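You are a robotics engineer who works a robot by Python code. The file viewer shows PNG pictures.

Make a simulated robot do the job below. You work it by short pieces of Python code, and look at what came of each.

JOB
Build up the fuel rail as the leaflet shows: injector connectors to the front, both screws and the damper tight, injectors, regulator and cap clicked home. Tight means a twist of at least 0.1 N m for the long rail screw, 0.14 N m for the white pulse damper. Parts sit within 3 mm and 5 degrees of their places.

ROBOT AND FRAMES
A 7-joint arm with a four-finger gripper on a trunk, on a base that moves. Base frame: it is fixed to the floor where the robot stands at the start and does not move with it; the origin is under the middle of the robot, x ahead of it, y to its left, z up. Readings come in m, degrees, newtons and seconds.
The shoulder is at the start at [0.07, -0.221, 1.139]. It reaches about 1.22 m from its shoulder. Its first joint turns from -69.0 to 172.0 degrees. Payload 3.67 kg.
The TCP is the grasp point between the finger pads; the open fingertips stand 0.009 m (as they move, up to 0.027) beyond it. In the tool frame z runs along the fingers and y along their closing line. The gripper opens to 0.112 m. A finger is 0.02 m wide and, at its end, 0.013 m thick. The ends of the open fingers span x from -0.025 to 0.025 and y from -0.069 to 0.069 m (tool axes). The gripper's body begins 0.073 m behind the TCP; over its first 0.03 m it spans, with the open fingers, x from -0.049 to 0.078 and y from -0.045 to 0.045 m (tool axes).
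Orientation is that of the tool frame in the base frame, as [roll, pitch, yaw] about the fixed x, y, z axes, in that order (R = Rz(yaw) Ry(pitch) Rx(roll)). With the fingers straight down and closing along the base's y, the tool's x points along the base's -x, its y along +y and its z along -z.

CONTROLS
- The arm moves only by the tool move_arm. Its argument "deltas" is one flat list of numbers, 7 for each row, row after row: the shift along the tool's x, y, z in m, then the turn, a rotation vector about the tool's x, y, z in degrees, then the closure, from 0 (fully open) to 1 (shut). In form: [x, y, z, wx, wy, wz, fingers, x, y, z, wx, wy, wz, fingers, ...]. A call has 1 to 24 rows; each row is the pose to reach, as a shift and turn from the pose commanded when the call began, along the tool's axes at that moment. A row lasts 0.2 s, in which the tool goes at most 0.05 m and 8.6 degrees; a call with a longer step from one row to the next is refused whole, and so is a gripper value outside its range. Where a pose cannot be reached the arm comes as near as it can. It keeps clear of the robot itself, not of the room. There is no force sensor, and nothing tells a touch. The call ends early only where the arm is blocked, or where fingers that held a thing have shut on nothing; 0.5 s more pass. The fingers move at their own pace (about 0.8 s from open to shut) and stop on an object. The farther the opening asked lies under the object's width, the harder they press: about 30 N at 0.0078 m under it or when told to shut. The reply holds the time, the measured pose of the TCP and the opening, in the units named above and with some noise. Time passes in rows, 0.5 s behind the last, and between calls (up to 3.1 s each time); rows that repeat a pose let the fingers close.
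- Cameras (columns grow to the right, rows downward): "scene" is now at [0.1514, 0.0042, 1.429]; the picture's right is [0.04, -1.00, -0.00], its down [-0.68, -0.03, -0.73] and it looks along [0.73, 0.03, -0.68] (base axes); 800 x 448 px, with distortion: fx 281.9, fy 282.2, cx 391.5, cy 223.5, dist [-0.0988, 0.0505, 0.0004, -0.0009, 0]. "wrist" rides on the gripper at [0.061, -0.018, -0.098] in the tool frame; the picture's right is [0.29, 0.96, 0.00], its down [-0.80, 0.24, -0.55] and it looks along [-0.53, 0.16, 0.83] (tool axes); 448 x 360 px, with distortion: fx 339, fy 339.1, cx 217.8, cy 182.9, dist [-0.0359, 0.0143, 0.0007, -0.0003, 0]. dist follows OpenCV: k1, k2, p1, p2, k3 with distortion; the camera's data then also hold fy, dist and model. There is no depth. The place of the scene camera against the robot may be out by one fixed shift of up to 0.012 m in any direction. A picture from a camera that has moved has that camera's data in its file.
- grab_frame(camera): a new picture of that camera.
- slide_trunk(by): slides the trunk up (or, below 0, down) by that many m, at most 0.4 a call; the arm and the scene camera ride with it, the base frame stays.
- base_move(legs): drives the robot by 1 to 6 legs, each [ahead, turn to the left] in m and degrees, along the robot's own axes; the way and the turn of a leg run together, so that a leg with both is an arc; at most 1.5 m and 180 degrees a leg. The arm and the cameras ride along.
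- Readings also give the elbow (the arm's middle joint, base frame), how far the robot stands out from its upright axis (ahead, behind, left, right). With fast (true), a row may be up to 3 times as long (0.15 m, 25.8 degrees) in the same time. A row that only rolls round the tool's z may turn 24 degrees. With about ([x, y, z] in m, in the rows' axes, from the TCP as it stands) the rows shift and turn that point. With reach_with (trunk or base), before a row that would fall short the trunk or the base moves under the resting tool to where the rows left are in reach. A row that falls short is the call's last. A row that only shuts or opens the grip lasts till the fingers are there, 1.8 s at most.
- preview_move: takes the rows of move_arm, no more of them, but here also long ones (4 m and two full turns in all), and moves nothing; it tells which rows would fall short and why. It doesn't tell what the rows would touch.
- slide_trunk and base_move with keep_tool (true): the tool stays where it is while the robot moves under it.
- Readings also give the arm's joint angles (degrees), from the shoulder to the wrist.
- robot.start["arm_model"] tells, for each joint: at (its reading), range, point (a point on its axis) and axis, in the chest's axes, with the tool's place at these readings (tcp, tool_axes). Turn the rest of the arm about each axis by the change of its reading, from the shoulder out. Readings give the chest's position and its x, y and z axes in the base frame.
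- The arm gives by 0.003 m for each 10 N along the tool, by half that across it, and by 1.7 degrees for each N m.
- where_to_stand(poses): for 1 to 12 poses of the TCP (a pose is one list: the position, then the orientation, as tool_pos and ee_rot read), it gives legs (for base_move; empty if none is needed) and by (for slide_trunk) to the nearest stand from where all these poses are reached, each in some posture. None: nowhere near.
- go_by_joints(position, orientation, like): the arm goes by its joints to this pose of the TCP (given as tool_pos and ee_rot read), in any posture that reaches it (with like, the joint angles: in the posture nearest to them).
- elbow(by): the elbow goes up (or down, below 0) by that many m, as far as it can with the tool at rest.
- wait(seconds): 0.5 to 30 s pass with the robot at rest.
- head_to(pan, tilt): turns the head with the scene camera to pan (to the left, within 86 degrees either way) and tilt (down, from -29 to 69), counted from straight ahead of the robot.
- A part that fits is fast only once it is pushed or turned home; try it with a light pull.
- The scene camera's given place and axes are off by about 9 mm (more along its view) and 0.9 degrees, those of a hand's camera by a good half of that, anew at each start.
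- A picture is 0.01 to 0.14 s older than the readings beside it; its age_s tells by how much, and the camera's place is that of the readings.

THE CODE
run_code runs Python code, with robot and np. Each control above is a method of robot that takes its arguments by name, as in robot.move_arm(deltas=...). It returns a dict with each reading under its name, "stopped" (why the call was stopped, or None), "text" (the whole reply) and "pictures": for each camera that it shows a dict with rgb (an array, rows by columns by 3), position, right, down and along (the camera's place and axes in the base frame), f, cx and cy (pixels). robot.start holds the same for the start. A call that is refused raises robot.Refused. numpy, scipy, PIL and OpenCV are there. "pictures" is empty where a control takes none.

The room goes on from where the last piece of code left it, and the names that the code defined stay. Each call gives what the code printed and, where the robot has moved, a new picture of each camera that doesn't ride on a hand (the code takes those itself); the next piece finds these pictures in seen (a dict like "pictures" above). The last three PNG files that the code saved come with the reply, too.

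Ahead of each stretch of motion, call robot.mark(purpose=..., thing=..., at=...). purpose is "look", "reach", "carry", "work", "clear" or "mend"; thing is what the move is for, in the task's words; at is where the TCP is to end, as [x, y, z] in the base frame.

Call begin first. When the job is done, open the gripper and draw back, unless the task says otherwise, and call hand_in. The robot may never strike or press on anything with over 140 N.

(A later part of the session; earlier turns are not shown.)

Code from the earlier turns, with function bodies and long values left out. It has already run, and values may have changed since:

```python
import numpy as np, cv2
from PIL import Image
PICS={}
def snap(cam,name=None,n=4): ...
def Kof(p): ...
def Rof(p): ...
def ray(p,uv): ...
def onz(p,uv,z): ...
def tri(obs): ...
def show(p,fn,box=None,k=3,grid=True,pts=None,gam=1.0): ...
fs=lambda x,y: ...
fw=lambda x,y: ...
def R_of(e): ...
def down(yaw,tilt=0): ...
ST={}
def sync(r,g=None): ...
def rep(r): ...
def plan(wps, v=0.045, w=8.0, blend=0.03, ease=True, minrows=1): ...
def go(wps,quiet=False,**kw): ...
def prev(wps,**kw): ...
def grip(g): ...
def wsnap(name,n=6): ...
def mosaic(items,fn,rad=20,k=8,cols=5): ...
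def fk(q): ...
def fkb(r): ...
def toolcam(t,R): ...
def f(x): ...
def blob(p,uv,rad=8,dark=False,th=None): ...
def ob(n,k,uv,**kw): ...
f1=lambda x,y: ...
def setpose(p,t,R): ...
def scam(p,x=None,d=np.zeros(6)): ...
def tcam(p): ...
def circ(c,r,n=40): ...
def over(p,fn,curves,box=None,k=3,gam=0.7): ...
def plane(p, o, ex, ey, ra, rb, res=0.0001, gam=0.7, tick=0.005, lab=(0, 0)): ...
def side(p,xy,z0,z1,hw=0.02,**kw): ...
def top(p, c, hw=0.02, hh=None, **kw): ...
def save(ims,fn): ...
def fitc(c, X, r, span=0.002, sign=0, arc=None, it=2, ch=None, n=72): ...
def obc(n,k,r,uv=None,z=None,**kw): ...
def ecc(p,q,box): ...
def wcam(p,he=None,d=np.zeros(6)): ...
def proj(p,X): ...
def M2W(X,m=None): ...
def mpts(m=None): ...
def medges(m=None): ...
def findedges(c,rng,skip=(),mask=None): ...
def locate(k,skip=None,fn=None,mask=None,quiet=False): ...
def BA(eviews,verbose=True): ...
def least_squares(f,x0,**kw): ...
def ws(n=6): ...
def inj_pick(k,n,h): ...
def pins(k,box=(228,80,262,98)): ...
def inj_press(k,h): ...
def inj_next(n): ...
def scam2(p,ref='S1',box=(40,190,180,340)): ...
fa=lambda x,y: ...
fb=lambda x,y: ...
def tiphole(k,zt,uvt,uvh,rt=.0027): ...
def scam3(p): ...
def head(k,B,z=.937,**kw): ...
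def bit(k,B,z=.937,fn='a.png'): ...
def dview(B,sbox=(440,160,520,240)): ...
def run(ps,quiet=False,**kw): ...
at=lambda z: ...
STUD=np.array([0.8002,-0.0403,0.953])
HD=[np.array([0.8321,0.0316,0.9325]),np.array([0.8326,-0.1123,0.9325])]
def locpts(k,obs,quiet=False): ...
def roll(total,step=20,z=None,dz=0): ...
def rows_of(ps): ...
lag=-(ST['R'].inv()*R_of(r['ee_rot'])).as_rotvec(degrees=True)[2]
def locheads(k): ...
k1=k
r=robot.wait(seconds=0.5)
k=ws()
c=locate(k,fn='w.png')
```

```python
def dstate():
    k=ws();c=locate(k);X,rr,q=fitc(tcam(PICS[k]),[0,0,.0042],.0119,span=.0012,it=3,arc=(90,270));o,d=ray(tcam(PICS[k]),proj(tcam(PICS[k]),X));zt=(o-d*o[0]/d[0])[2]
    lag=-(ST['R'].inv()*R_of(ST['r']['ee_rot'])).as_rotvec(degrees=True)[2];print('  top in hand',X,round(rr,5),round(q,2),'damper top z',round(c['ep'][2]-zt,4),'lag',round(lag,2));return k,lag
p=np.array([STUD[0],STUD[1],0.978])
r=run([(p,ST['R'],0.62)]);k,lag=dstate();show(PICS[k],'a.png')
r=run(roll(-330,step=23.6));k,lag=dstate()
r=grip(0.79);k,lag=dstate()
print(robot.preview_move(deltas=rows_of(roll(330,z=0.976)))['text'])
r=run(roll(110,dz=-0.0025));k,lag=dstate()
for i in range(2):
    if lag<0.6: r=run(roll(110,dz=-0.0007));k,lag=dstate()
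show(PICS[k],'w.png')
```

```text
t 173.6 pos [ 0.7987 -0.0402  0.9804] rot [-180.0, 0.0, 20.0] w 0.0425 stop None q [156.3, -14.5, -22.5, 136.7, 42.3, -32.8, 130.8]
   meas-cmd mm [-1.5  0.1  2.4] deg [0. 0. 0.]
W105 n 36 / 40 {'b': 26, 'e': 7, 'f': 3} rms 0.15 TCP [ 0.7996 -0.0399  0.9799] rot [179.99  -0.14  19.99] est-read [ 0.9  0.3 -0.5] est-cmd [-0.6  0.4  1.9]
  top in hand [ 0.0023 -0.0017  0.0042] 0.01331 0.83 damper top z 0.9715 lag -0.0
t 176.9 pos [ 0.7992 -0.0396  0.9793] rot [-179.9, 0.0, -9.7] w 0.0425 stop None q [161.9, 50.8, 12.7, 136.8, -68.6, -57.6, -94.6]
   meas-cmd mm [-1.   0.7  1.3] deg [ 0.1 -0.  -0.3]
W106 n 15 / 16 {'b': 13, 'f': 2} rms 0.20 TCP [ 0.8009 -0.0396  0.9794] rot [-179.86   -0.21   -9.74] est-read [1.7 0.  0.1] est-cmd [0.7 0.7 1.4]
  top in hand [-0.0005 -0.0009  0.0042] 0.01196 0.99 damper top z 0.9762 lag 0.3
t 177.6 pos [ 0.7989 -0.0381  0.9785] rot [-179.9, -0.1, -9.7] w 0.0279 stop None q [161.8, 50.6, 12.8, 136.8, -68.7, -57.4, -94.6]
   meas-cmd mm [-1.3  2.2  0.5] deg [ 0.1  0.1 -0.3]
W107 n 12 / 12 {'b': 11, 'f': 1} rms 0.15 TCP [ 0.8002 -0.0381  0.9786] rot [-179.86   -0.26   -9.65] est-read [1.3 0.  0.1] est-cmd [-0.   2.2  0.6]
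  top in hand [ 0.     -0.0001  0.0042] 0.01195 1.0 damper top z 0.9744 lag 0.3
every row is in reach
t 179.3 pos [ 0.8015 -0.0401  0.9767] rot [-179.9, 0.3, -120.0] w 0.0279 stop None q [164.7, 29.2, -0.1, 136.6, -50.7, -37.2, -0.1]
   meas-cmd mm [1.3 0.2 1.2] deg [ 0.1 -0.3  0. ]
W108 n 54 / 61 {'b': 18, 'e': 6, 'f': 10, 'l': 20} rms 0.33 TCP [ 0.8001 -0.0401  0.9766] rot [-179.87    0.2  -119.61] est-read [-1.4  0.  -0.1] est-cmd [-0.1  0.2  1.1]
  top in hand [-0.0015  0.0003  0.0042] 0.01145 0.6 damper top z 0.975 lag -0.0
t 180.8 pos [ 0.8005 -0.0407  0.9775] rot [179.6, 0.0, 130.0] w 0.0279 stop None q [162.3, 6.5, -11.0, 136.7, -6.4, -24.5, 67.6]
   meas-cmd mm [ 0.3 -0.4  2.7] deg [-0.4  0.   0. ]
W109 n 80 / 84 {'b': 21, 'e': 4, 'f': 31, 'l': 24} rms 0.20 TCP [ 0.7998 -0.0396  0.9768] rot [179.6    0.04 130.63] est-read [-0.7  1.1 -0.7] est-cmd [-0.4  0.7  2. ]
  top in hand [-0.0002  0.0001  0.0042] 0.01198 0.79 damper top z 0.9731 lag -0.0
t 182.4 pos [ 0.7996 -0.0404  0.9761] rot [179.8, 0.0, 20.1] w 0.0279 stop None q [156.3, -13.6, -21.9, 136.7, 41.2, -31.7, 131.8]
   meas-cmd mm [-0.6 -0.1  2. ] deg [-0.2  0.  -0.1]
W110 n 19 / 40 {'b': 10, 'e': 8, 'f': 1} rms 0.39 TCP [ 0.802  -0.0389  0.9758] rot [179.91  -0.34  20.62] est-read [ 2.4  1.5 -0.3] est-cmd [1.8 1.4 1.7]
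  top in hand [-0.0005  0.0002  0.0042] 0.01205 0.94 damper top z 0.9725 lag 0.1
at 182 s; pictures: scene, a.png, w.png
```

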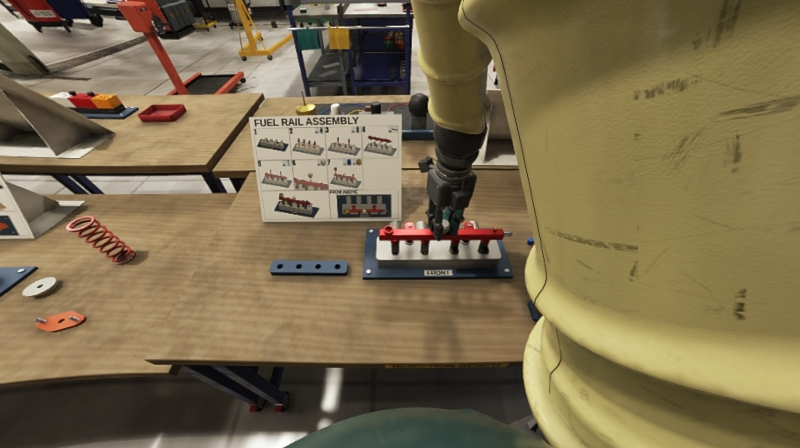

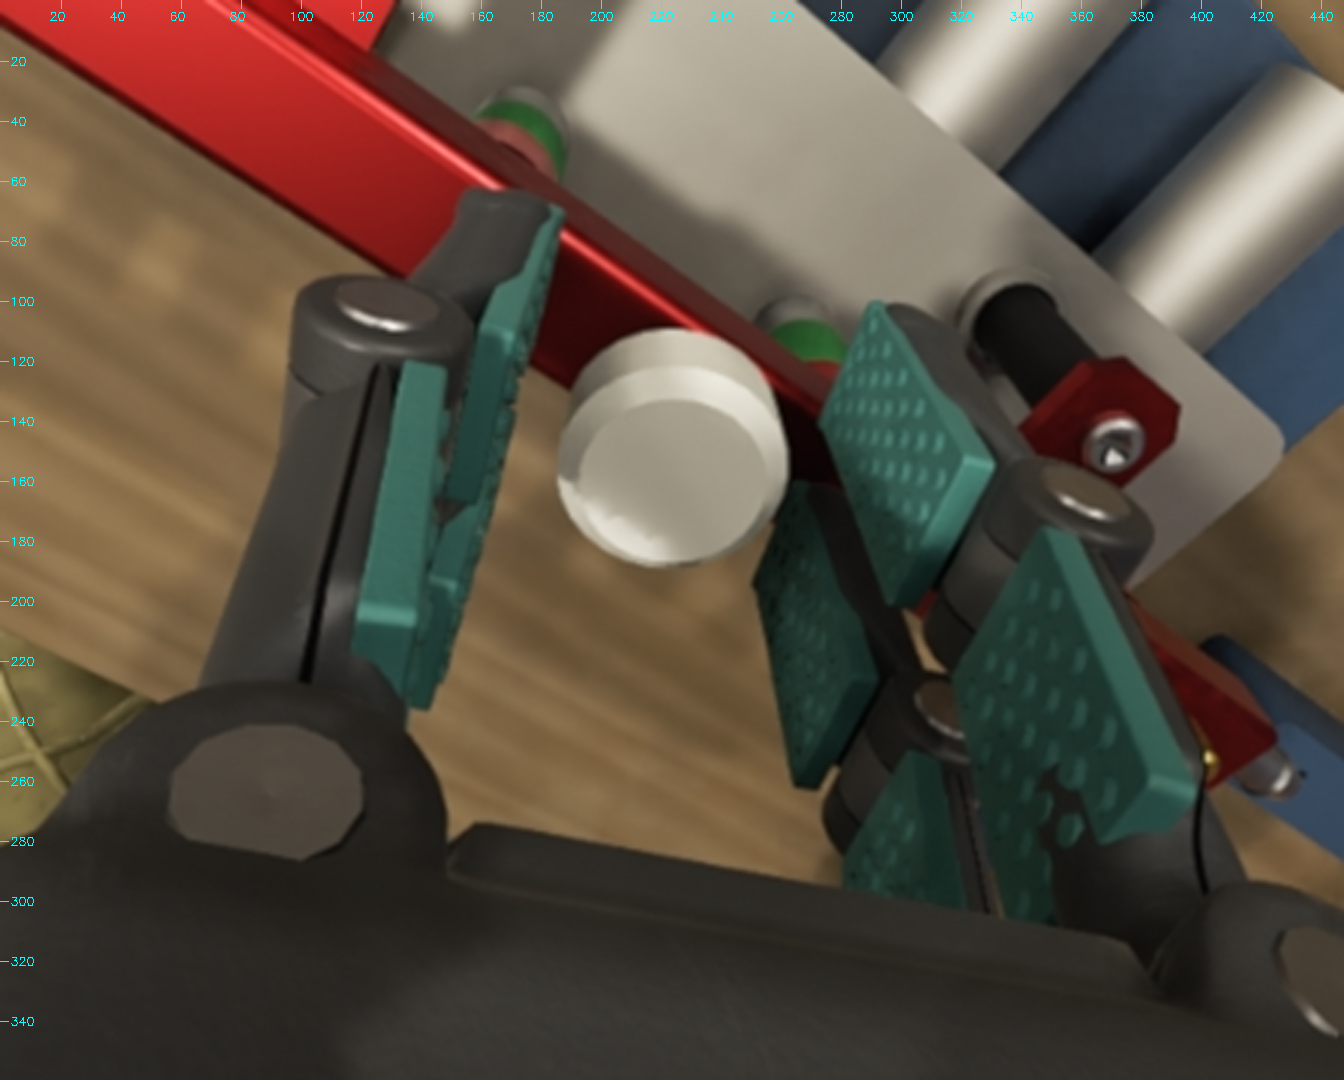

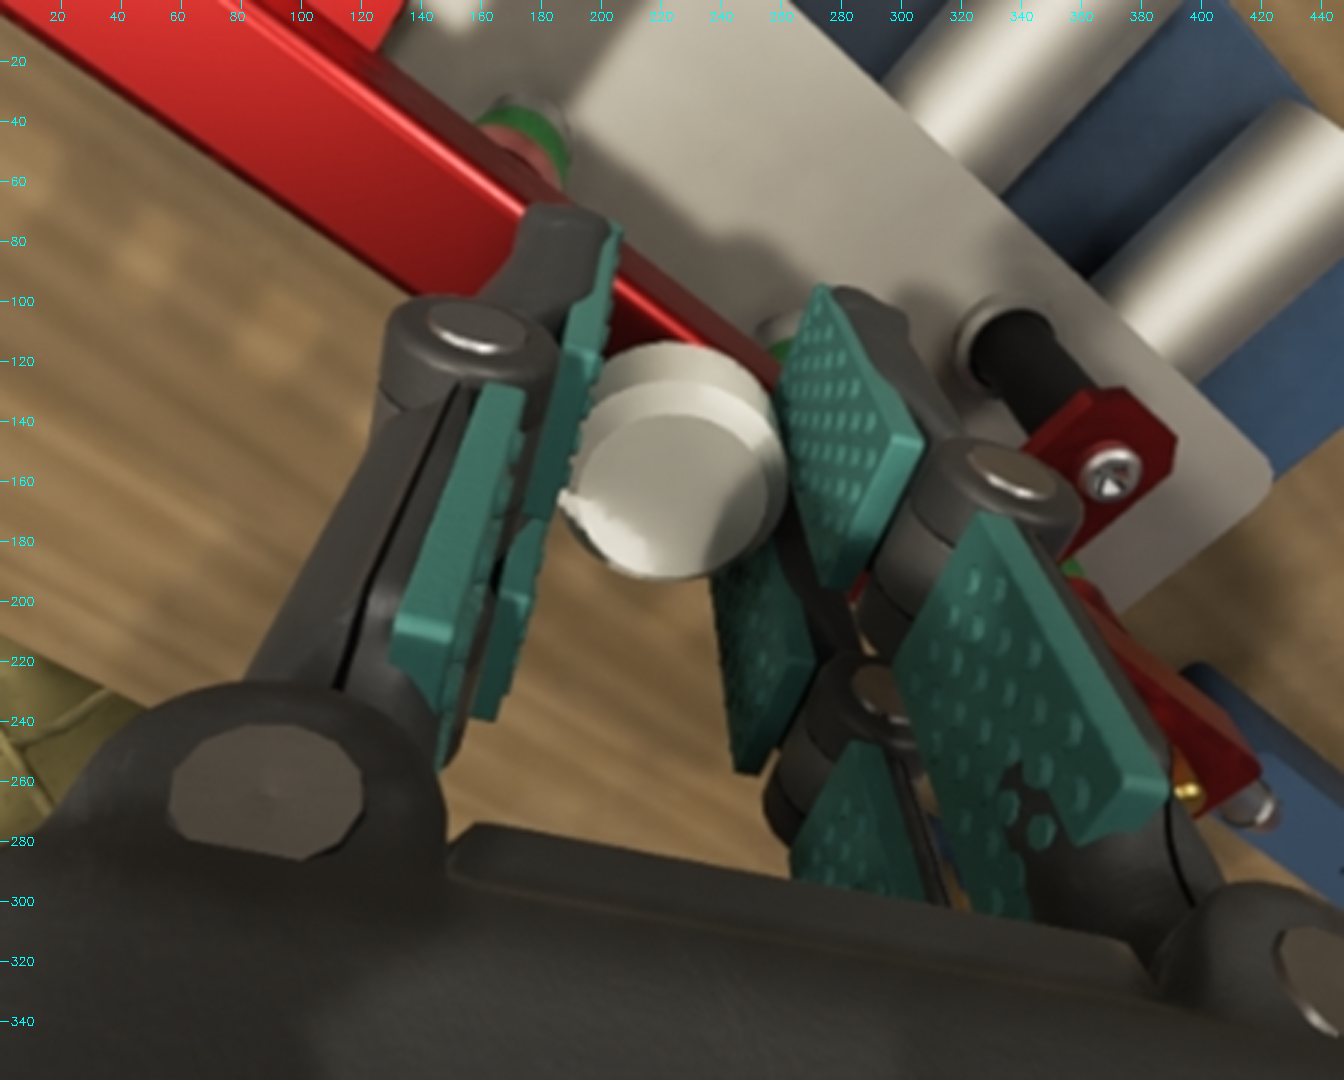

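```python
p=np.array([STUD[0],STUD[1],0.9755])
r=run([(p,ST['R'],0.62)])
r=run(roll(-330,step=23.6))
r=grip(0.79);k,lag=dstate();turned=0
r=run(roll(110,dz=-0.002));k,lag=dstate();turned=110
while lag<0.5 and turned<330:
    r=run(roll(55,step=14,dz=-0.0003));k,lag=dstate();turned+=55
print(turned);show(PICS[k],'w.png')
```

```text
t 183.8 pos [ 0.7994 -0.0401  0.9744] rot [179.8, 0.0, 20.1] w 0.043 stop None q [156.2, -13.6, -21.7, 136.8, 41.4, -31.5, 131.8]
   meas-cmd mm [-0.8  0.2 -1.1] deg [-0.2  0.  -0.1]
t 187.1 pos [ 0.7985 -0.0418  0.9756] rot [-180.0, 0.0, -9.5] w 0.043 stop None q [161.1, 51.0, 13.0, 136.7, -69.2, -57.7, -94.4]
   meas-cmd mm [-1.7 -1.5  0.1] deg [ 0.   0.  -0.5]
t 187.9 pos [ 0.7993 -0.0397  0.9757] rot [-180.0, 0.0, -10.1] w 0.0272 stop None q [161.2, 51.0, 13.0, 136.7, -69.2, -57.5, -94.0]
   meas-cmd mm [-0.9  0.6  0.2] deg [0.  0.  0.1]
W111 n 11 / 14 {'b': 11} rms 0.13 TCP [ 0.8007 -0.0397  0.9755] rot [-179.97   -0.18  -10.07] est-read [ 1.4 -0.  -0.2] est-cmd [ 0.5  0.6 -0. ]
  top in hand [-0.0012  0.0003  0.0042] 0.01218 0.99 damper top z 0.9734 lag -0.1
t 189.5 pos [ 0.7987 -0.039   0.9731] rot [180.0, 0.3, -119.8] w 0.0272 stop None q [164.5, 30.3, 0.2, 136.8, -52.5, -37.6, 1.0]
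   meas-cmd mm [-1.5  1.3 -0.4] deg [-0.  -0.3 -0.2]
W112 n 41 / 57 {'b': 10, 'e': 5, 'f': 8, 'l': 18} rms 0.42 TCP [ 0.8    -0.0396  0.9745] rot [-179.77    0.31 -119.41] est-read [ 1.3 -0.6  1.4] est-cmd [-0.2  0.7  1. ]
  top in hand [-0.0014  0.0004  0.0042] 0.01221 0.62 damper top z 0.9727 lag 0.2
t 190.6 pos [ 0.7987 -0.0391  0.9728] rot [179.9, 0.2, -174.6] w 0.0272 stop None q [163.6, 17.6, -5.9, 136.8, -33.0, -28.1, 37.6]
   meas-cmd mm [-1.5  1.2 -0.4] deg [-0.1 -0.2 -0.4]
W113 n 82 / 83 {'b': 10, 'e': 5, 'f': 44, 'l': 23} rms 0.18 TCP [ 0.7992 -0.0398  0.9742] rot [ 179.95    0.35 -173.57] est-read [ 0.5 -0.7  1.4] est-cmd [-1.   0.5  1. ]
  top in hand [-0.0016  0.0004  0.0042] 0.01217 0.96 damper top z 0.9727 lag 0.4
t 191.9 pos [ 0.8003 -0.04    0.9743] rot [179.8, -0.2, 130.1] w 0.0272 stop None q [162.1, 7.4, -10.7, 136.7, -8.3, -24.4, 69.3]
   meas-cmd mm [0.1 0.3 1.4] deg [-0.2  0.2 -0.1]
W114 n 77 / 81 {'b': 19, 'e': 4, 'f': 30, 'l': 24} rms 0.24 TCP [ 0.7998 -0.0394  0.9735] rot [179.67  -0.02 130.26] est-read [-0.5  0.6 -0.8] est-cmd [-0.4  0.9  0.6]
  top in hand [0.0006 0.0006 0.0042] 0.01226 0.47 damper top z 0.9682 lag 0.1
t 193.1 pos [ 0.8003 -0.0399  0.9741] rot [-179.9, 0.0, 75.3] w 0.0272 stop None q [159.8, -1.8, -15.2, 136.7, 16.3, -25.1, 100.5]
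   meas-cmd mm [0.1 0.4 1.5] deg [ 0.1 -0.  -0.3]
W115 n 33 / 40 {'b': 12, 'e': 1, 'f': 2, 'l': 18} rms 0.19 TCP [ 0.8006 -0.0392  0.9721] rot [179.92  -0.11  75.09] est-read [ 0.3  0.7 -2. ] est-cmd [ 0.4  1.1 -0.5]
  top in hand [-0.0024 -0.0022  0.0042] 0.00943 0.57 damper top z 0.972 lag 0.3
t 194.3 pos [ 0.8002 -0.04    0.974 ] rot [-179.9, -0.2, 20.1] w 0.0272 stop None q [156.4, -12.4, -21.4, 136.8, 40.3, -30.7, 132.6]
   meas-cmd mm [0.  0.3 1.7] deg [ 0.1  0.2 -0.1]
W116 n 35 / 35 {'b': 27, 'e': 4, 'f': 4} rms 0.25 TCP [ 0.8009 -0.0393  0.9737] rot [-179.84   -0.31   20.92] est-read [ 0.7  0.7 -0.3] est-cmd [0.7 1.  1.4]
  top in hand [-0.0016  0.0003  0.0042] 0.01219 0.92 damper top z 0.9722 lag 0.1
330
at 194 s; pictures: scene, w.png
```

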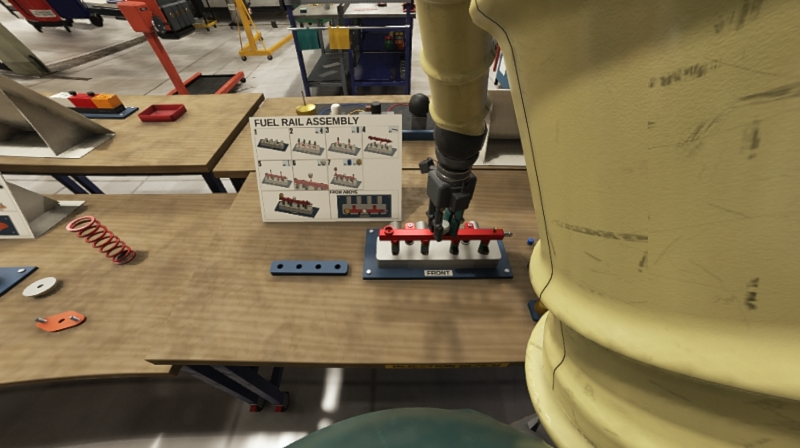

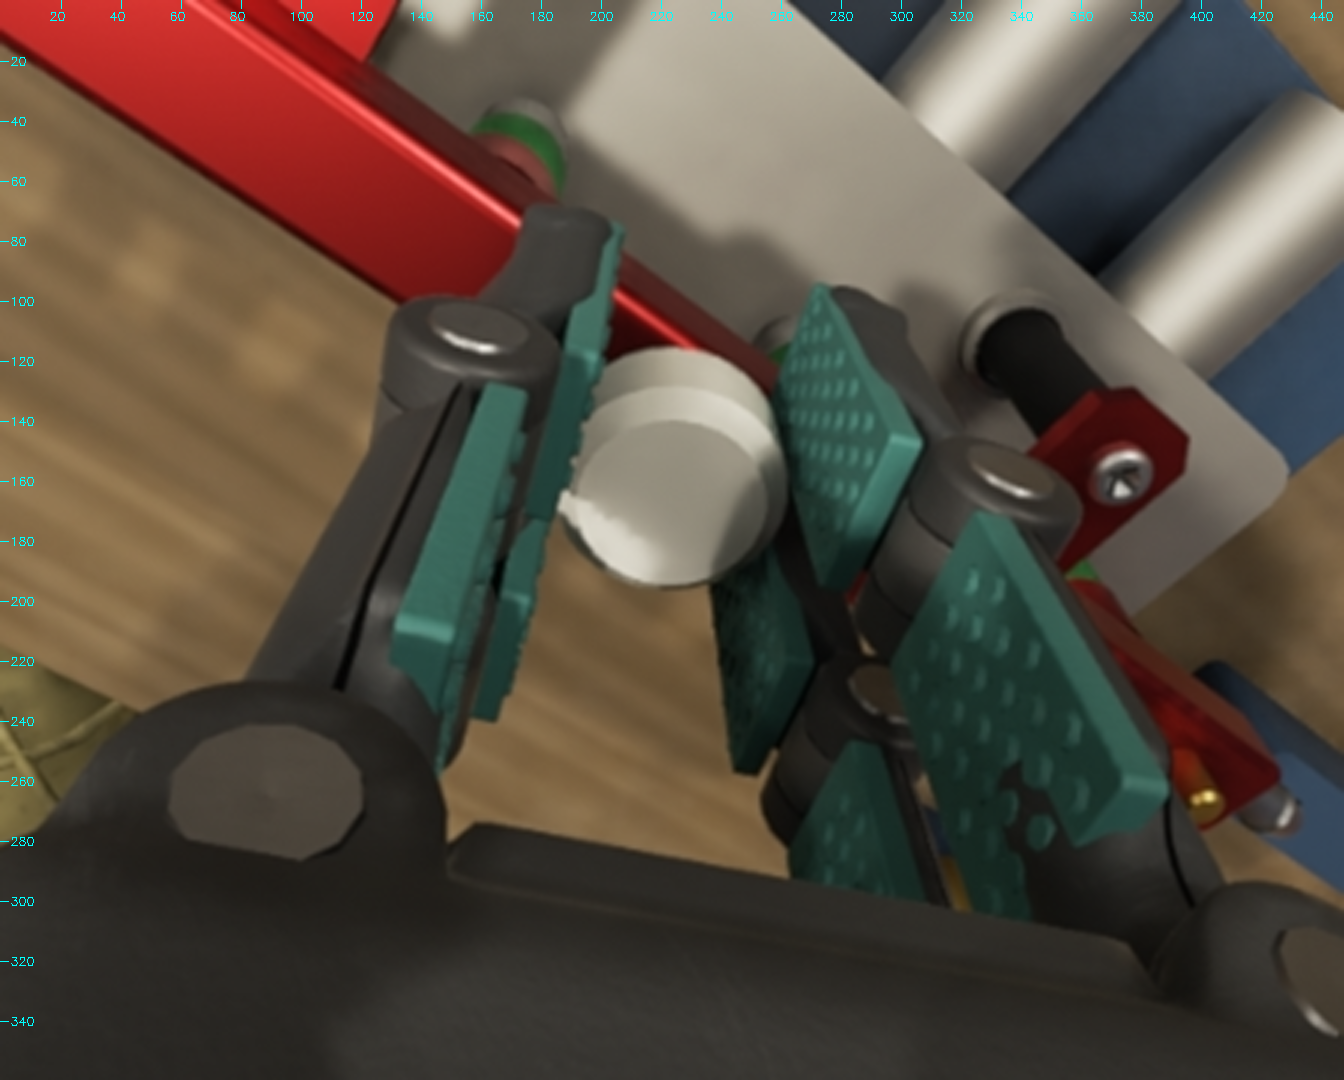

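```python
k,lag=dstate(); show(PICS[k],'w.png',k=2)
p=snap('scene','Sx'); show(p,'s.png',k=2)
```

```text
W117 n 34 / 34 {'b': 26, 'e': 4, 'f': 4} rms 0.26 TCP [ 0.8009 -0.0393  0.9737] rot [-179.83   -0.31   20.92] est-read [ 0.7  0.7 -0.3] est-cmd [0.7 1.  1.4]
  top in hand [-0.0014  0.0003  0.0042] 0.01233 0.81 damper top z 0.9721 lag 0.1
at 194 s; pictures: w.png, s.png
```

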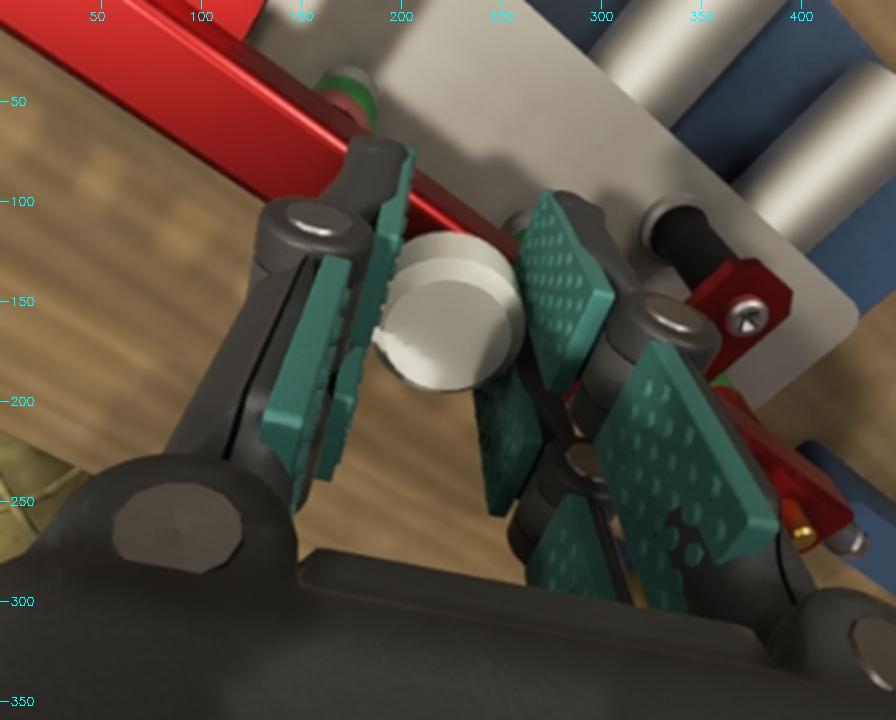

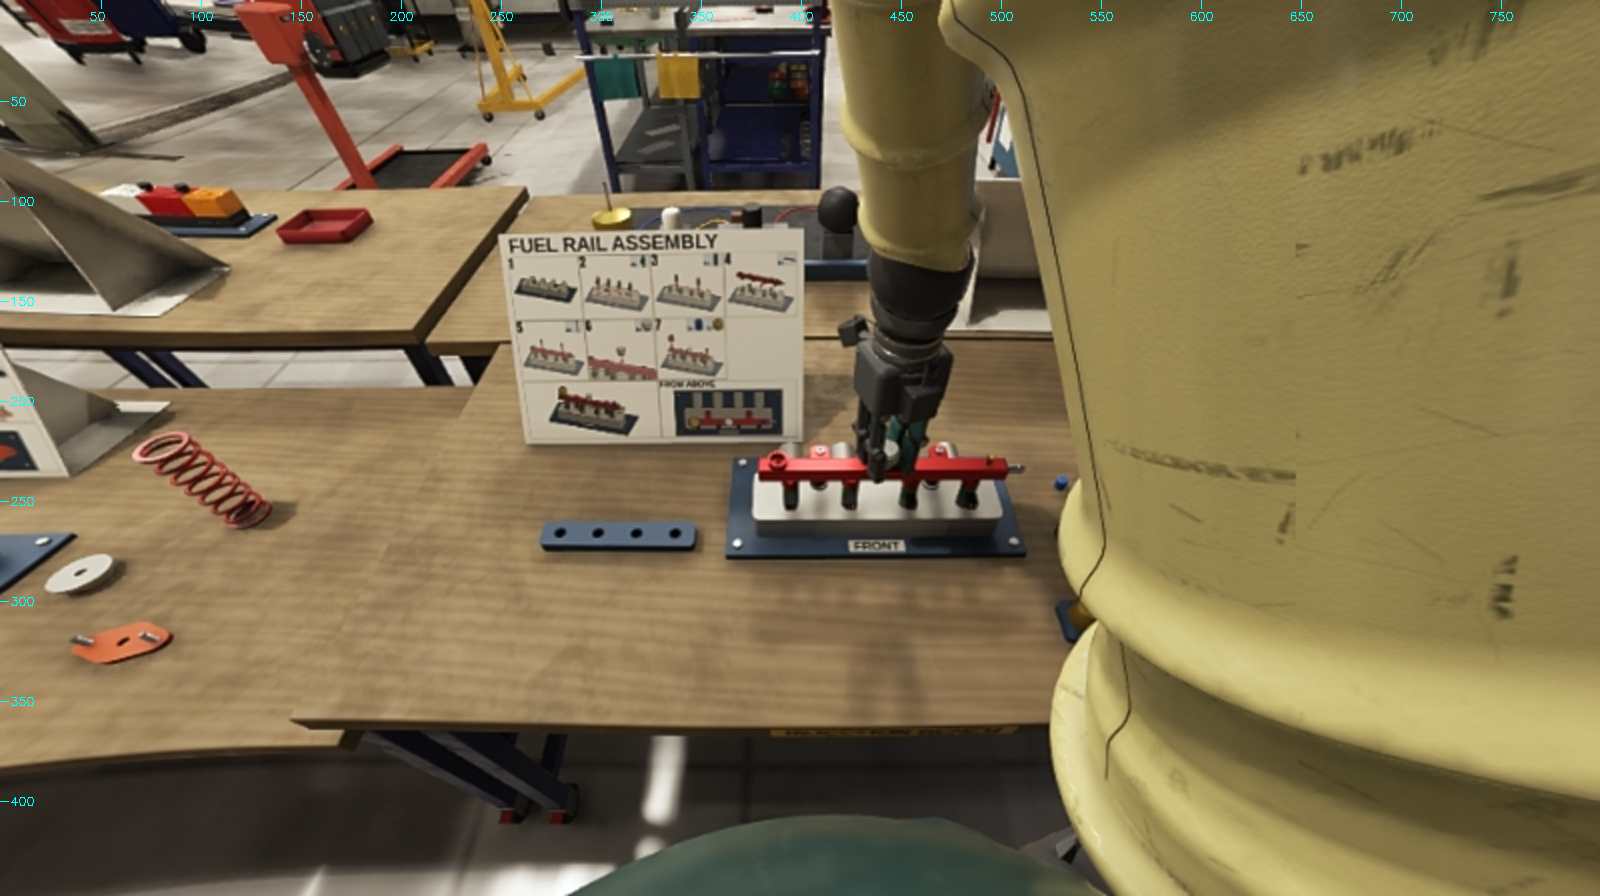

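```python
robot.mark(purpose='work',thing='white pulse damper',at=[0.8002,-0.0403,0.9725])
ps=[(ST['p'],ST['R'],0.62)]
ST['g']=0.62
ps+=roll(-260,step=23.7,z=0.9733)
run(ps)
k,lag=dstate(); show(PICS[k],'w.png',k=2)
```

```text
t 197.4 pos [ 0.8007 -0.0403  0.9741] rot [179.8, 0.1, -79.5] w 0.0424 stop None q [163.6, 39.3, 5.1, 136.6, -61.0, -46.0, -31.6]
   meas-cmd mm [0.5 0.  0.8] deg [-0.2 -0.1 -0.5]
W118 n 13 / 13 {'b': 13} rms 0.15 TCP [ 0.8007 -0.0403  0.9741] rot [179.81   0.1  -79.56] est-read [0. 0. 0.] est-cmd [0.5 0.  0.8]
  top in hand [-0.0015 -0.0007  0.0042] 0.01101 0.54 damper top z 0.9725 lag 0.5
at 197 s; pictures: scene, w.png
```

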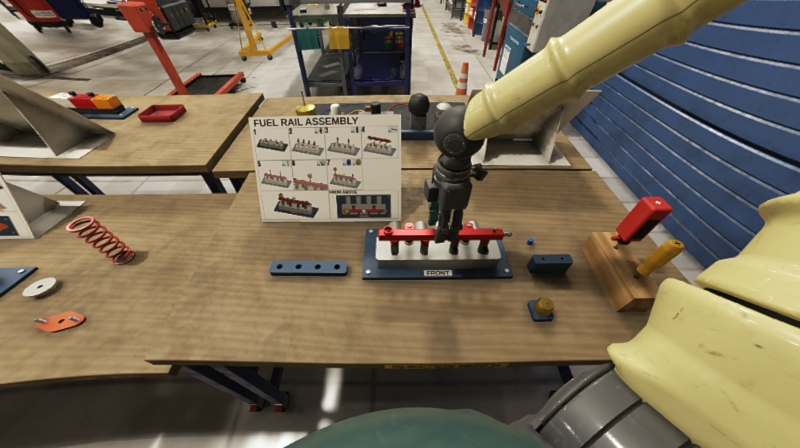

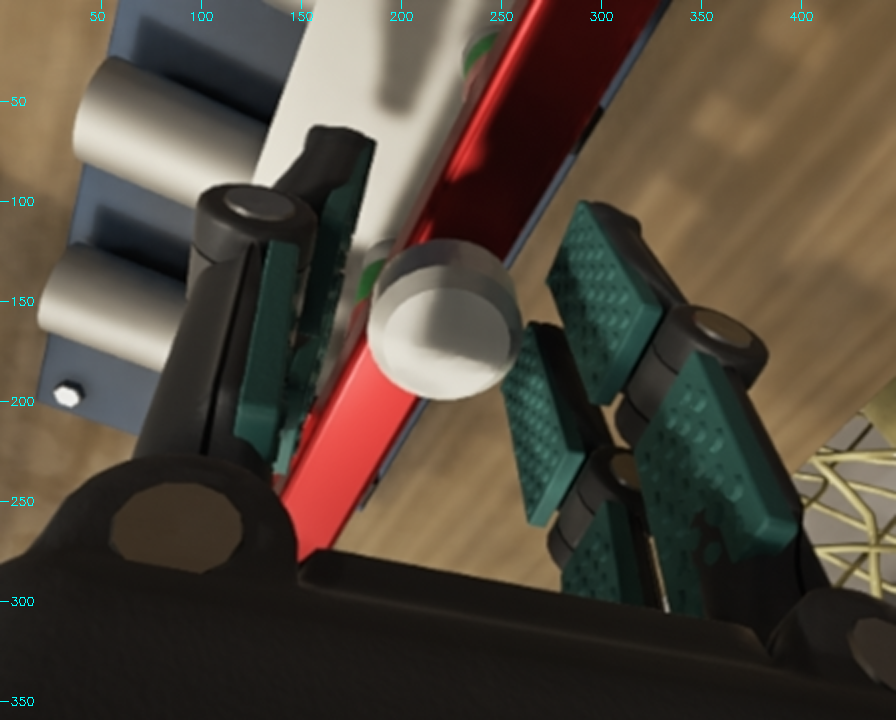

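```python
show(PICS[k],'a.png',box=(170,105,275,210),k=8)
grip(0.83)
k0,lag=dstate()
run(roll(80,step=16,dz=-0.0006))
k,lag=dstate(); show(PICS[k0],'b.png',box=(170,105,275,210),k=8); show(PICS[k],'w.png',box=(170,105,275,210),k=8)
```

```text
t 198.5 pos [ 0.8005 -0.0405  0.974 ] rot [179.9, 0.2, -80.0] w 0.0274 stop None q [163.7, 39.1, 4.9, 136.7, -61.0, -45.7, -31.0]
   meas-cmd mm [ 0.3 -0.2  0.7] deg [-0.1 -0.2 -0. ]
W119 n 37 / 38 {'b': 37} rms 0.14 TCP [ 0.8006 -0.0405  0.9742] rot [179.91   0.2  -79.97] est-read [0.1 0.  0.2] est-cmd [ 0.4 -0.2  0.9]
  top in hand [ 0.001  -0.0001  0.0042] 0.01275 0.4 damper top z 0.9681 lag 0.0
t 200.0 pos [ 0.7998 -0.0401  0.9739] rot [179.9, 0.1, -159.7] w 0.0274 stop None q [163.9, 21.1, -4.2, 136.8, -39.6, -30.5, 29.1]
   meas-cmd mm [-0.4  0.2  1.2] deg [-0.1 -0.1 -0.3]
W120 n 78 / 79 {'b': 9, 'e': 4, 'f': 41, 'l': 24} rms 0.16 TCP [ 0.7992 -0.041   0.9733] rot [ 179.98    0.21 -159.67] est-read [-0.6 -0.9 -0.6] est-cmd [-1.  -0.7  0.6]
  top in hand [-0.0008  0.0004  0.0042] 0.01225 0.43 damper top z 0.9706 lag 0.3
at 200 s; pictures: scene, a.png, b.png, w.png
```

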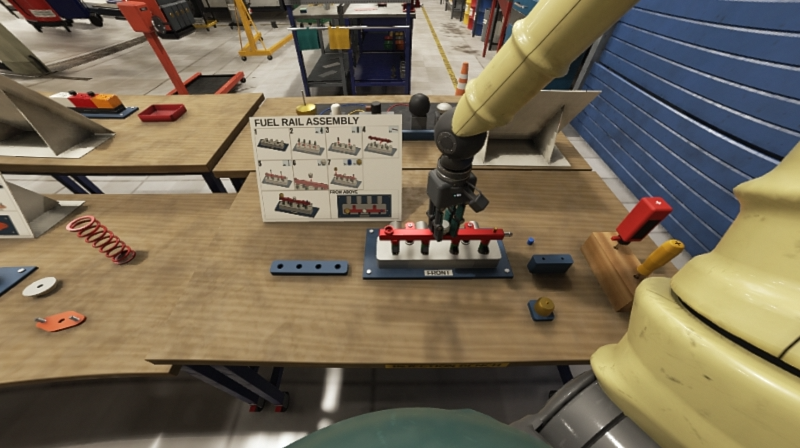

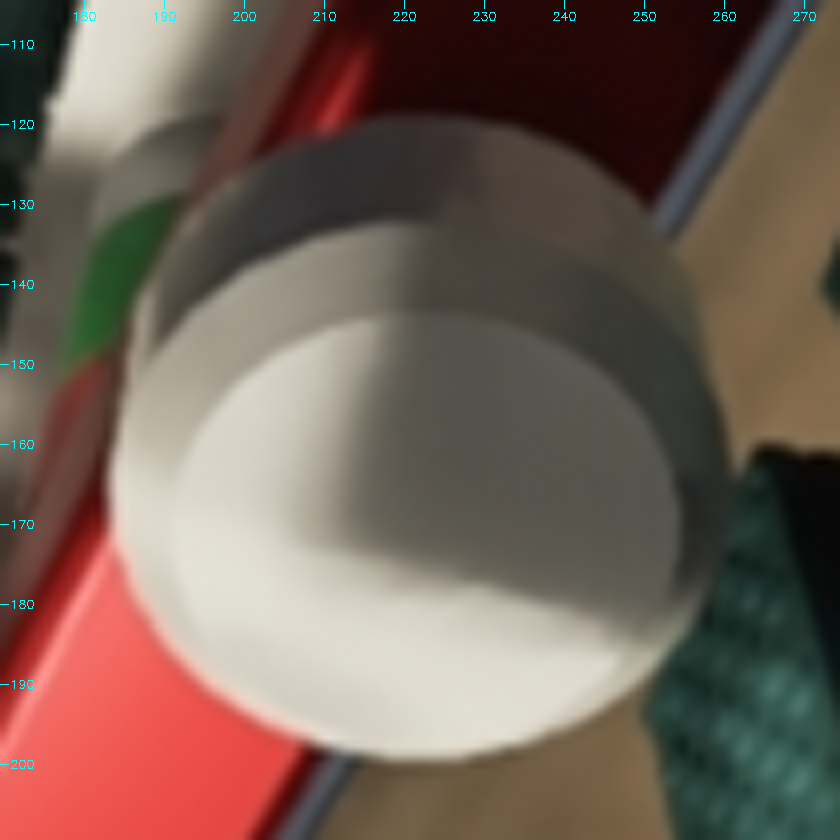

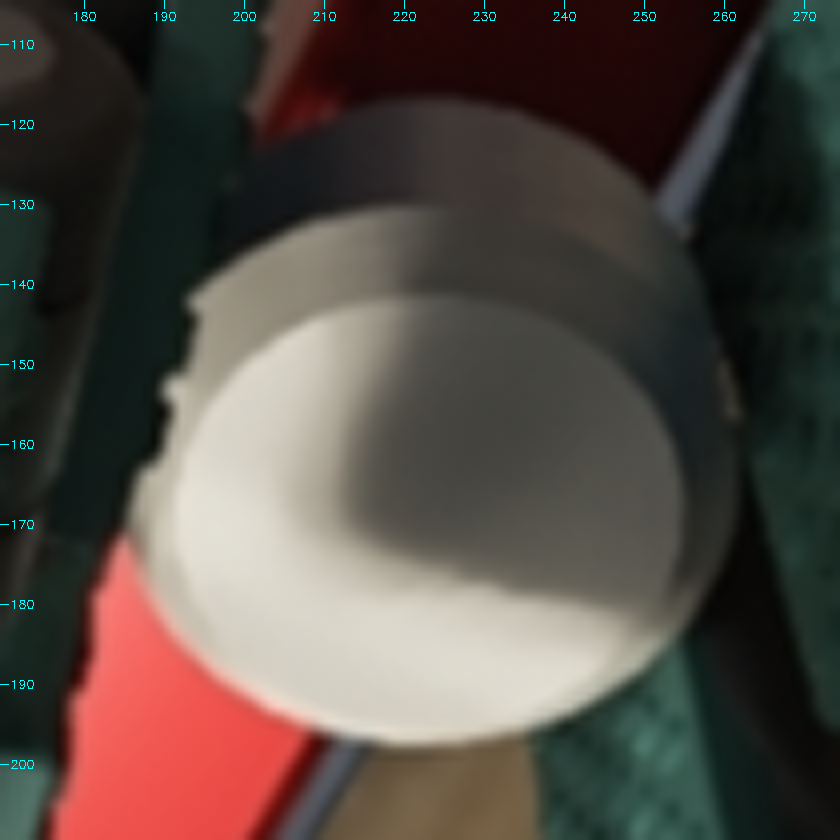

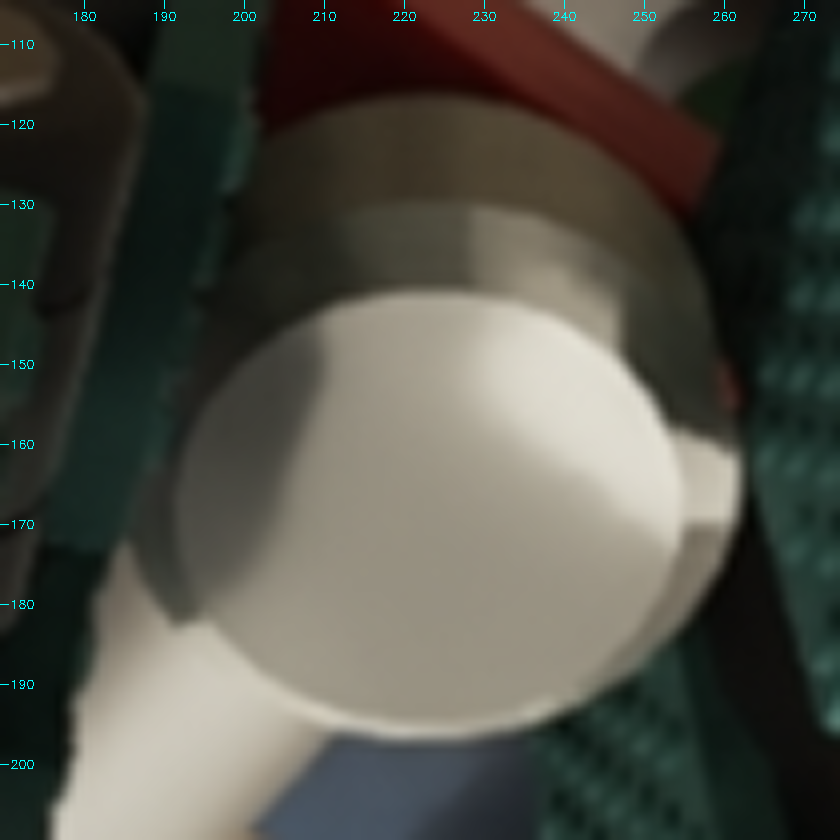

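```python
def dtop(k):
    c=tcam(PICS[k]);X,rr,q=fitc(c,[0,0,.0042],.0119,span=.0008,it=3,arc=(-80,80),sign=-1)
    return X,rr,q
for kk in ['W117','W118','W119','W120']:
    p=PICS[kk];print(kk,p['tp'].round(5)*1000,p['tR'].as_euler('xyz',degrees=True).round(2),dtop(kk))
run(roll(70,step=14,z=0.9752))
k,lag=dstate();p=PICS[k];print(k,p['tp'].round(5)*1000,p['tR'].as_euler('xyz',degrees=True).round(2),dtop(k))
show(PICS[k],'w.png',box=(170,105,275,210),k=8)
```

```text
W117 [800.2 -40.  974. ] [-179.9   -0.2   20.1] (array([-0.0003,  0.0003,  0.0042]), np.float64(0.01184521990864107), np.float64(0.7361111111111112))
W118 [800.7 -40.3 974.1] [179.8   0.1 -79.5] (array([ 0.0003, -0.0001,  0.0042]), np.float64(0.011640001404857821), np.float64(0.7083333333333334))
W119 [800.5 -40.5 974. ] [179.9   0.2 -80. ] (array([0.0016, 0.0005, 0.0042]), np.float64(0.010918999807293505), np.float64(0.5555555555555556))
W120 [799.8 -40.1 973.9] [ 179.9    0.1 -159.7] (array([0.0005, 0.0004, 0.0042]), np.float64(0.011307620067804898), np.float64(0.4166666666666667))
Traceback (most recent call last):
  File "code95", line 6, in <module>
    run(roll(70,step=14,z=0.9752))
    ~~~^^^^^^^^^^^^^^^^^^^^^^^^^^^
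  File "code77", line 4, in run
    r=robot.move_arm(deltas=rows_of(ch),**kw)
Refused: row 1 steps farther than a row can; nothing moved
at 200 s; pictures: scene
```

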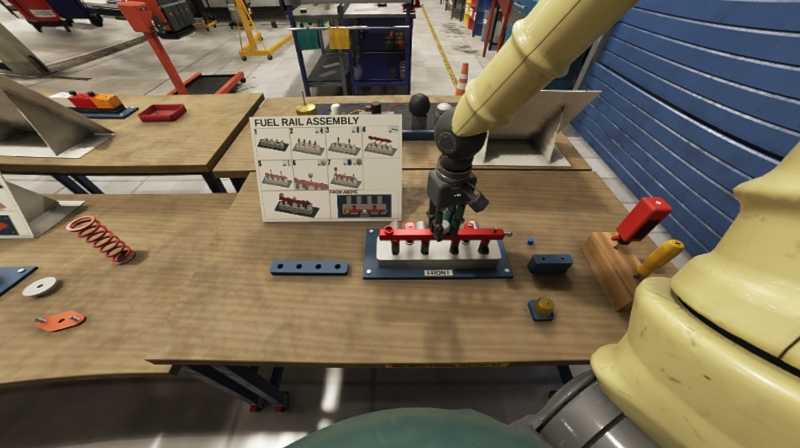

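```python
ps=roll(80,step=16);zz=[0.9735,0.9743,0.9751,0.9755,0.9755]
ps=[(np.r_[p[:2],z],R,g) for (p,R,g),z in zip(ps,zz)]
run(ps)
k,lag=dstate();p=PICS[k];print(k,p['tp'].round(5)*1000,p['tR'].as_euler('xyz',degrees=True).round(2),dtop(k))
show(PICS[k],'w.png',box=(170,105,275,210),k=8)
```

```text
t 201.4 pos [ 0.7998 -0.0393  0.9739] rot [180.0, 0.2, 120.6] w 0.027 stop None q [161.9, 6.1, -11.1, 136.8, -6.1, -24.2, 76.9]
   meas-cmd mm [-0.4  1.  -1.6] deg [-0.  -0.2 -0.6]
W121 n 69 / 72 {'b': 19, 'e': 4, 'f': 21, 'l': 25} rms 0.23 TCP [ 0.7997 -0.0384  0.9741] rot [179.85   0.35 121.33] est-read [-0.1  0.9  0.2] est-cmd [-0.5  1.9 -1.4]
  top in hand [-0.0008  0.0003  0.0042] 0.01208 0.88 damper top z 0.9714 lag 0.6
W121 [799.8 -39.3 973.9] [180.    0.2 120.6] (array([0.0008, 0.0003, 0.0042]), np.float64(0.011105544467590253), np.float64(0.6527777777777778))
at 201 s; pictures: scene, w.png
```

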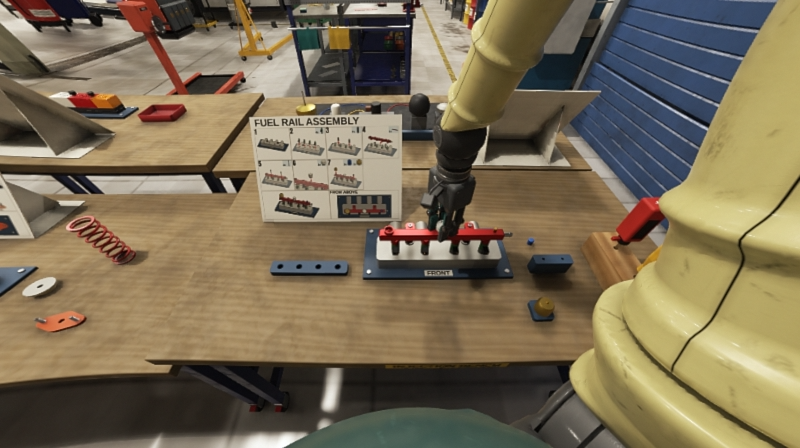

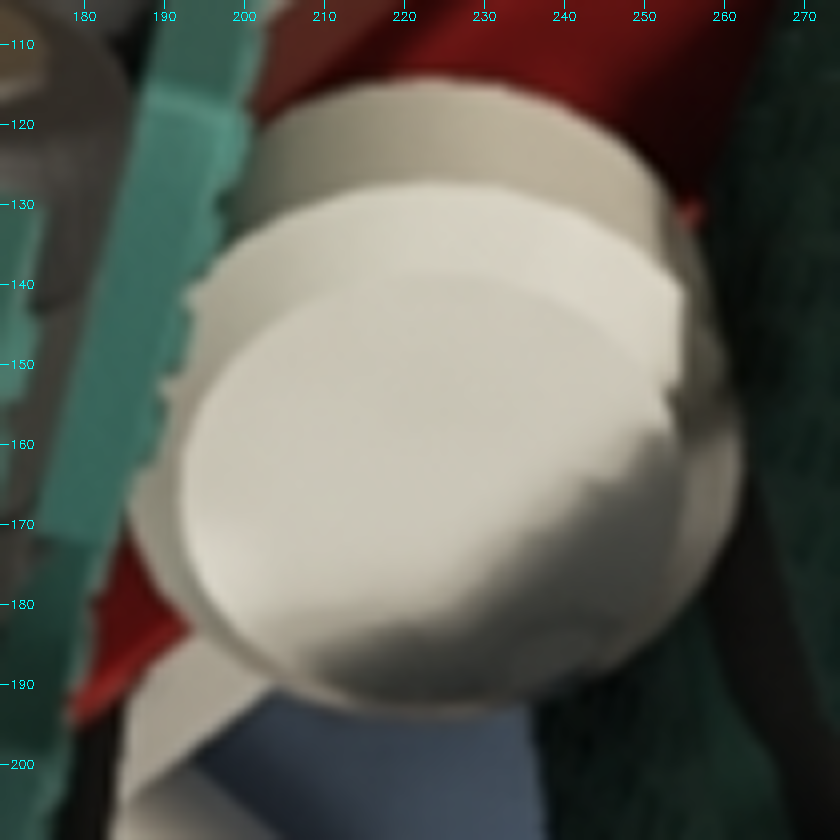

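```python
ks=[k for k in PICS if k.startswith('W') and k[1:].isdigit() and int(k[1:])>=104]
for kk in ks:
    p=PICS[kk];print(kk,(p['tp']*1000).round(1),p['tR'].as_euler('xyz',degrees=True).round(1),(p['cp']*1000).round(1) if 'cp' in p else None, [x for x in p.keys() if x in('w','g')])
ims=[cv2.putText(PICS[kk]['rgb'].copy(),kk,(5,350),0,0.7,(0,255,255),2) for kk in ks[-12:]]
Image.fromarray(np.vstack([np.hstack(ims[i:i+4]) for i in (0,4,8)])).save('a.png')
```

```text
W104 [799.3 -39.8 978.2] [179.8  -0.2  20.3] [800.2 -40.3 975. ] ['w']
W105 [798.7 -40.2 980.4] [-180.    0.   20.] [800.2 -40.3 978. ] ['w']
W106 [799.2 -39.6 979.3] [-179.9    0.    -9.7] [800.2 -40.3 978. ] ['w']
W107 [798.9 -38.1 978.5] [-179.9   -0.1   -9.7] [800.2 -40.3 978. ] ['w']
W108 [801.5 -40.1 976.7] [-179.9    0.3 -120. ] [800.2 -40.3 975.5] ['w']
W109 [800.5 -40.7 977.5] [179.6   0.  130. ] [800.2 -40.3 974.8] ['w']
W110 [799.6 -40.4 976.1] [179.8   0.   20.1] [800.2 -40.3 974.1] ['w']
W111 [799.3 -39.7 975.7] [-180.     0.   -10.1] [800.2 -40.3 975.5] ['w']
W112 [798.7 -39.  973.1] [ 180.     0.3 -119.8] [800.2 -40.3 973.5] ['w']
W113 [798.7 -39.1 972.8] [ 179.9    0.2 -174.6] [800.2 -40.3 973.2] ['w']
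W114 [800.3 -40.  974.3] [179.8  -0.2 130.1] [800.2 -40.3 972.9] ['w']
W115 [800.3 -39.9 974.1] [-179.9    0.    75.3] [800.2 -40.3 972.6] ['w']
W116 [800.2 -40.  974. ] [-179.9   -0.2   20.1] [800.2 -40.3 972.3] ['w']
W117 [800.2 -40.  974. ] [-179.9   -0.2   20.1] [800.2 -40.3 972.3] ['w']
W118 [800.7 -40.3 974.1] [179.8   0.1 -79.5] [800.2 -40.3 973.3] ['w']
W119 [800.5 -40.5 974. ] [179.9   0.2 -80. ] [800.2 -40.3 973.3] ['w']
W120 [799.8 -40.1 973.9] [ 179.9    0.1 -159.7] [800.2 -40.3 972.7] ['w']
W121 [799.8 -39.3 973.9] [180.    0.2 120.6] [800.2 -40.3 975.5] ['w']
at 201 s; pictures: a.png
```

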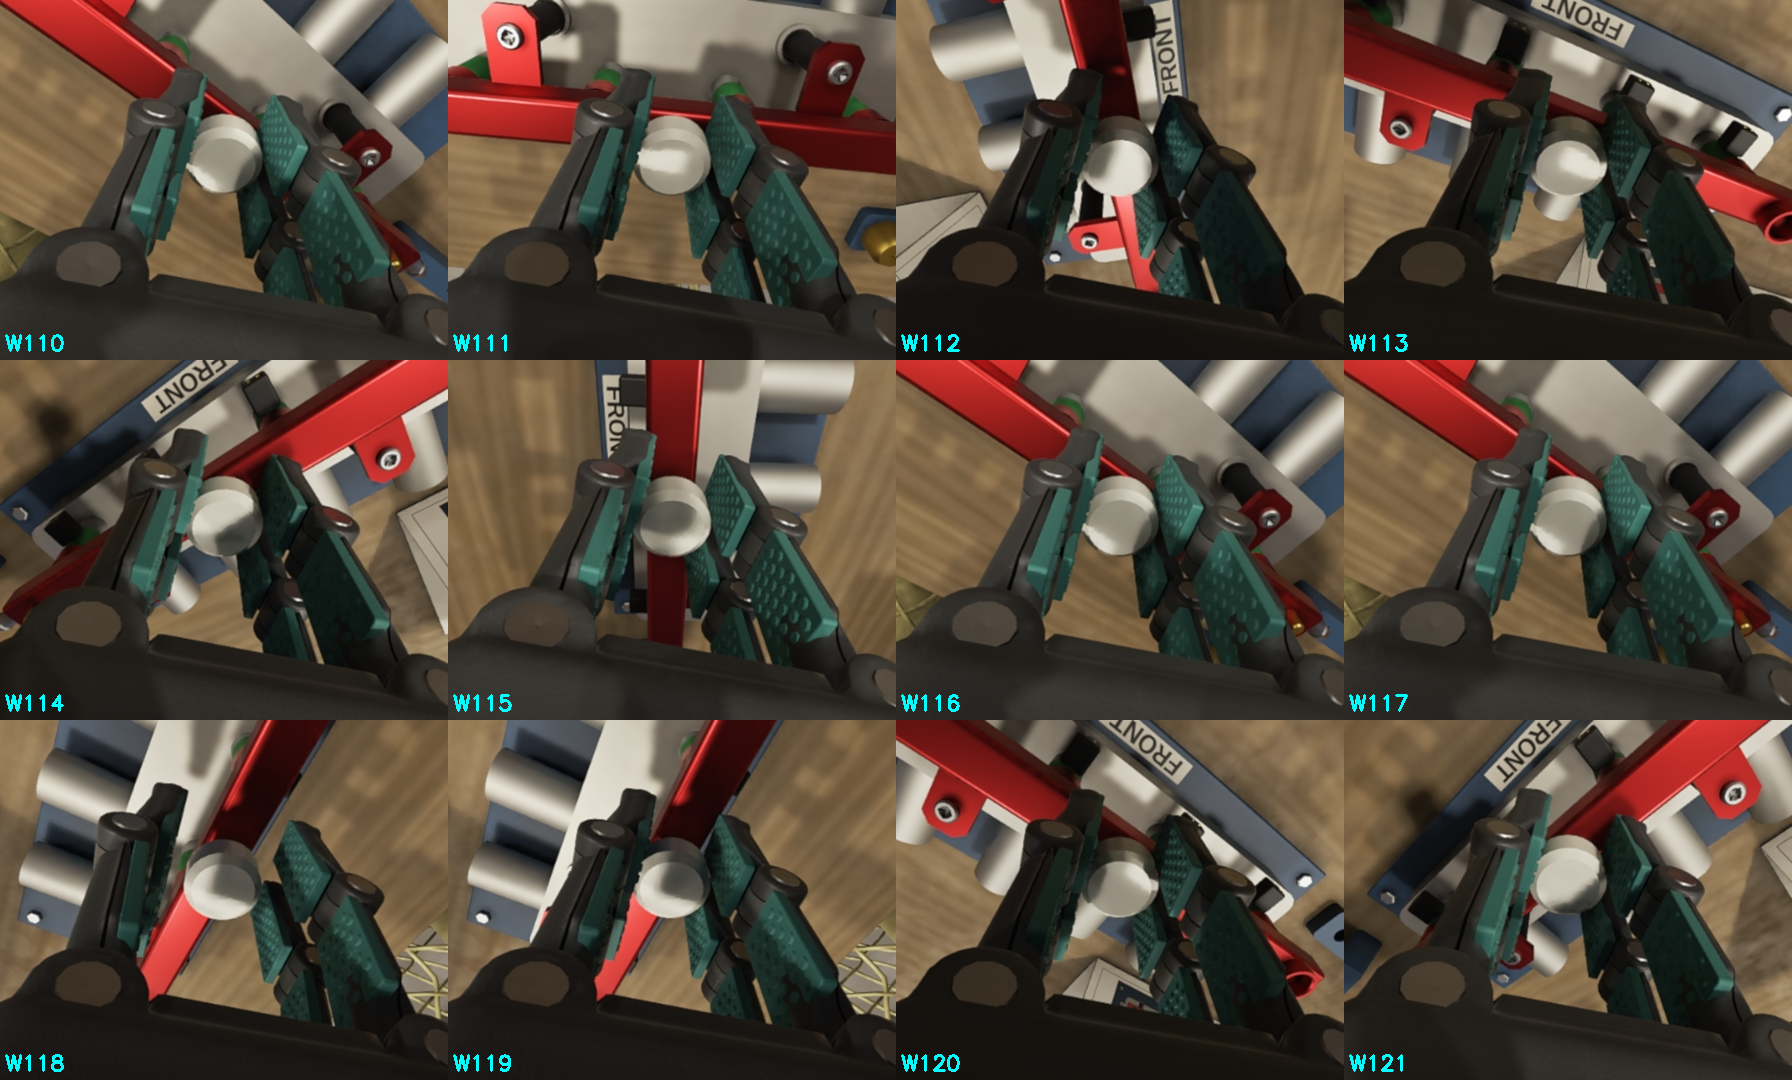

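```python
print(HD)
c=tcam(PICS['W121'])
over(c,'a.png',[circ([0,0,z],r) for z,r in((0.0045,.012),(0.0085,.015),(0.0205,.015))],box=(170,105,275,210),k=8)
```

```text
[array([0.8321, 0.0316, 0.9325]), array([ 0.8326, -0.1123,  0.9325])]
at 201 s; pictures: a.png
```

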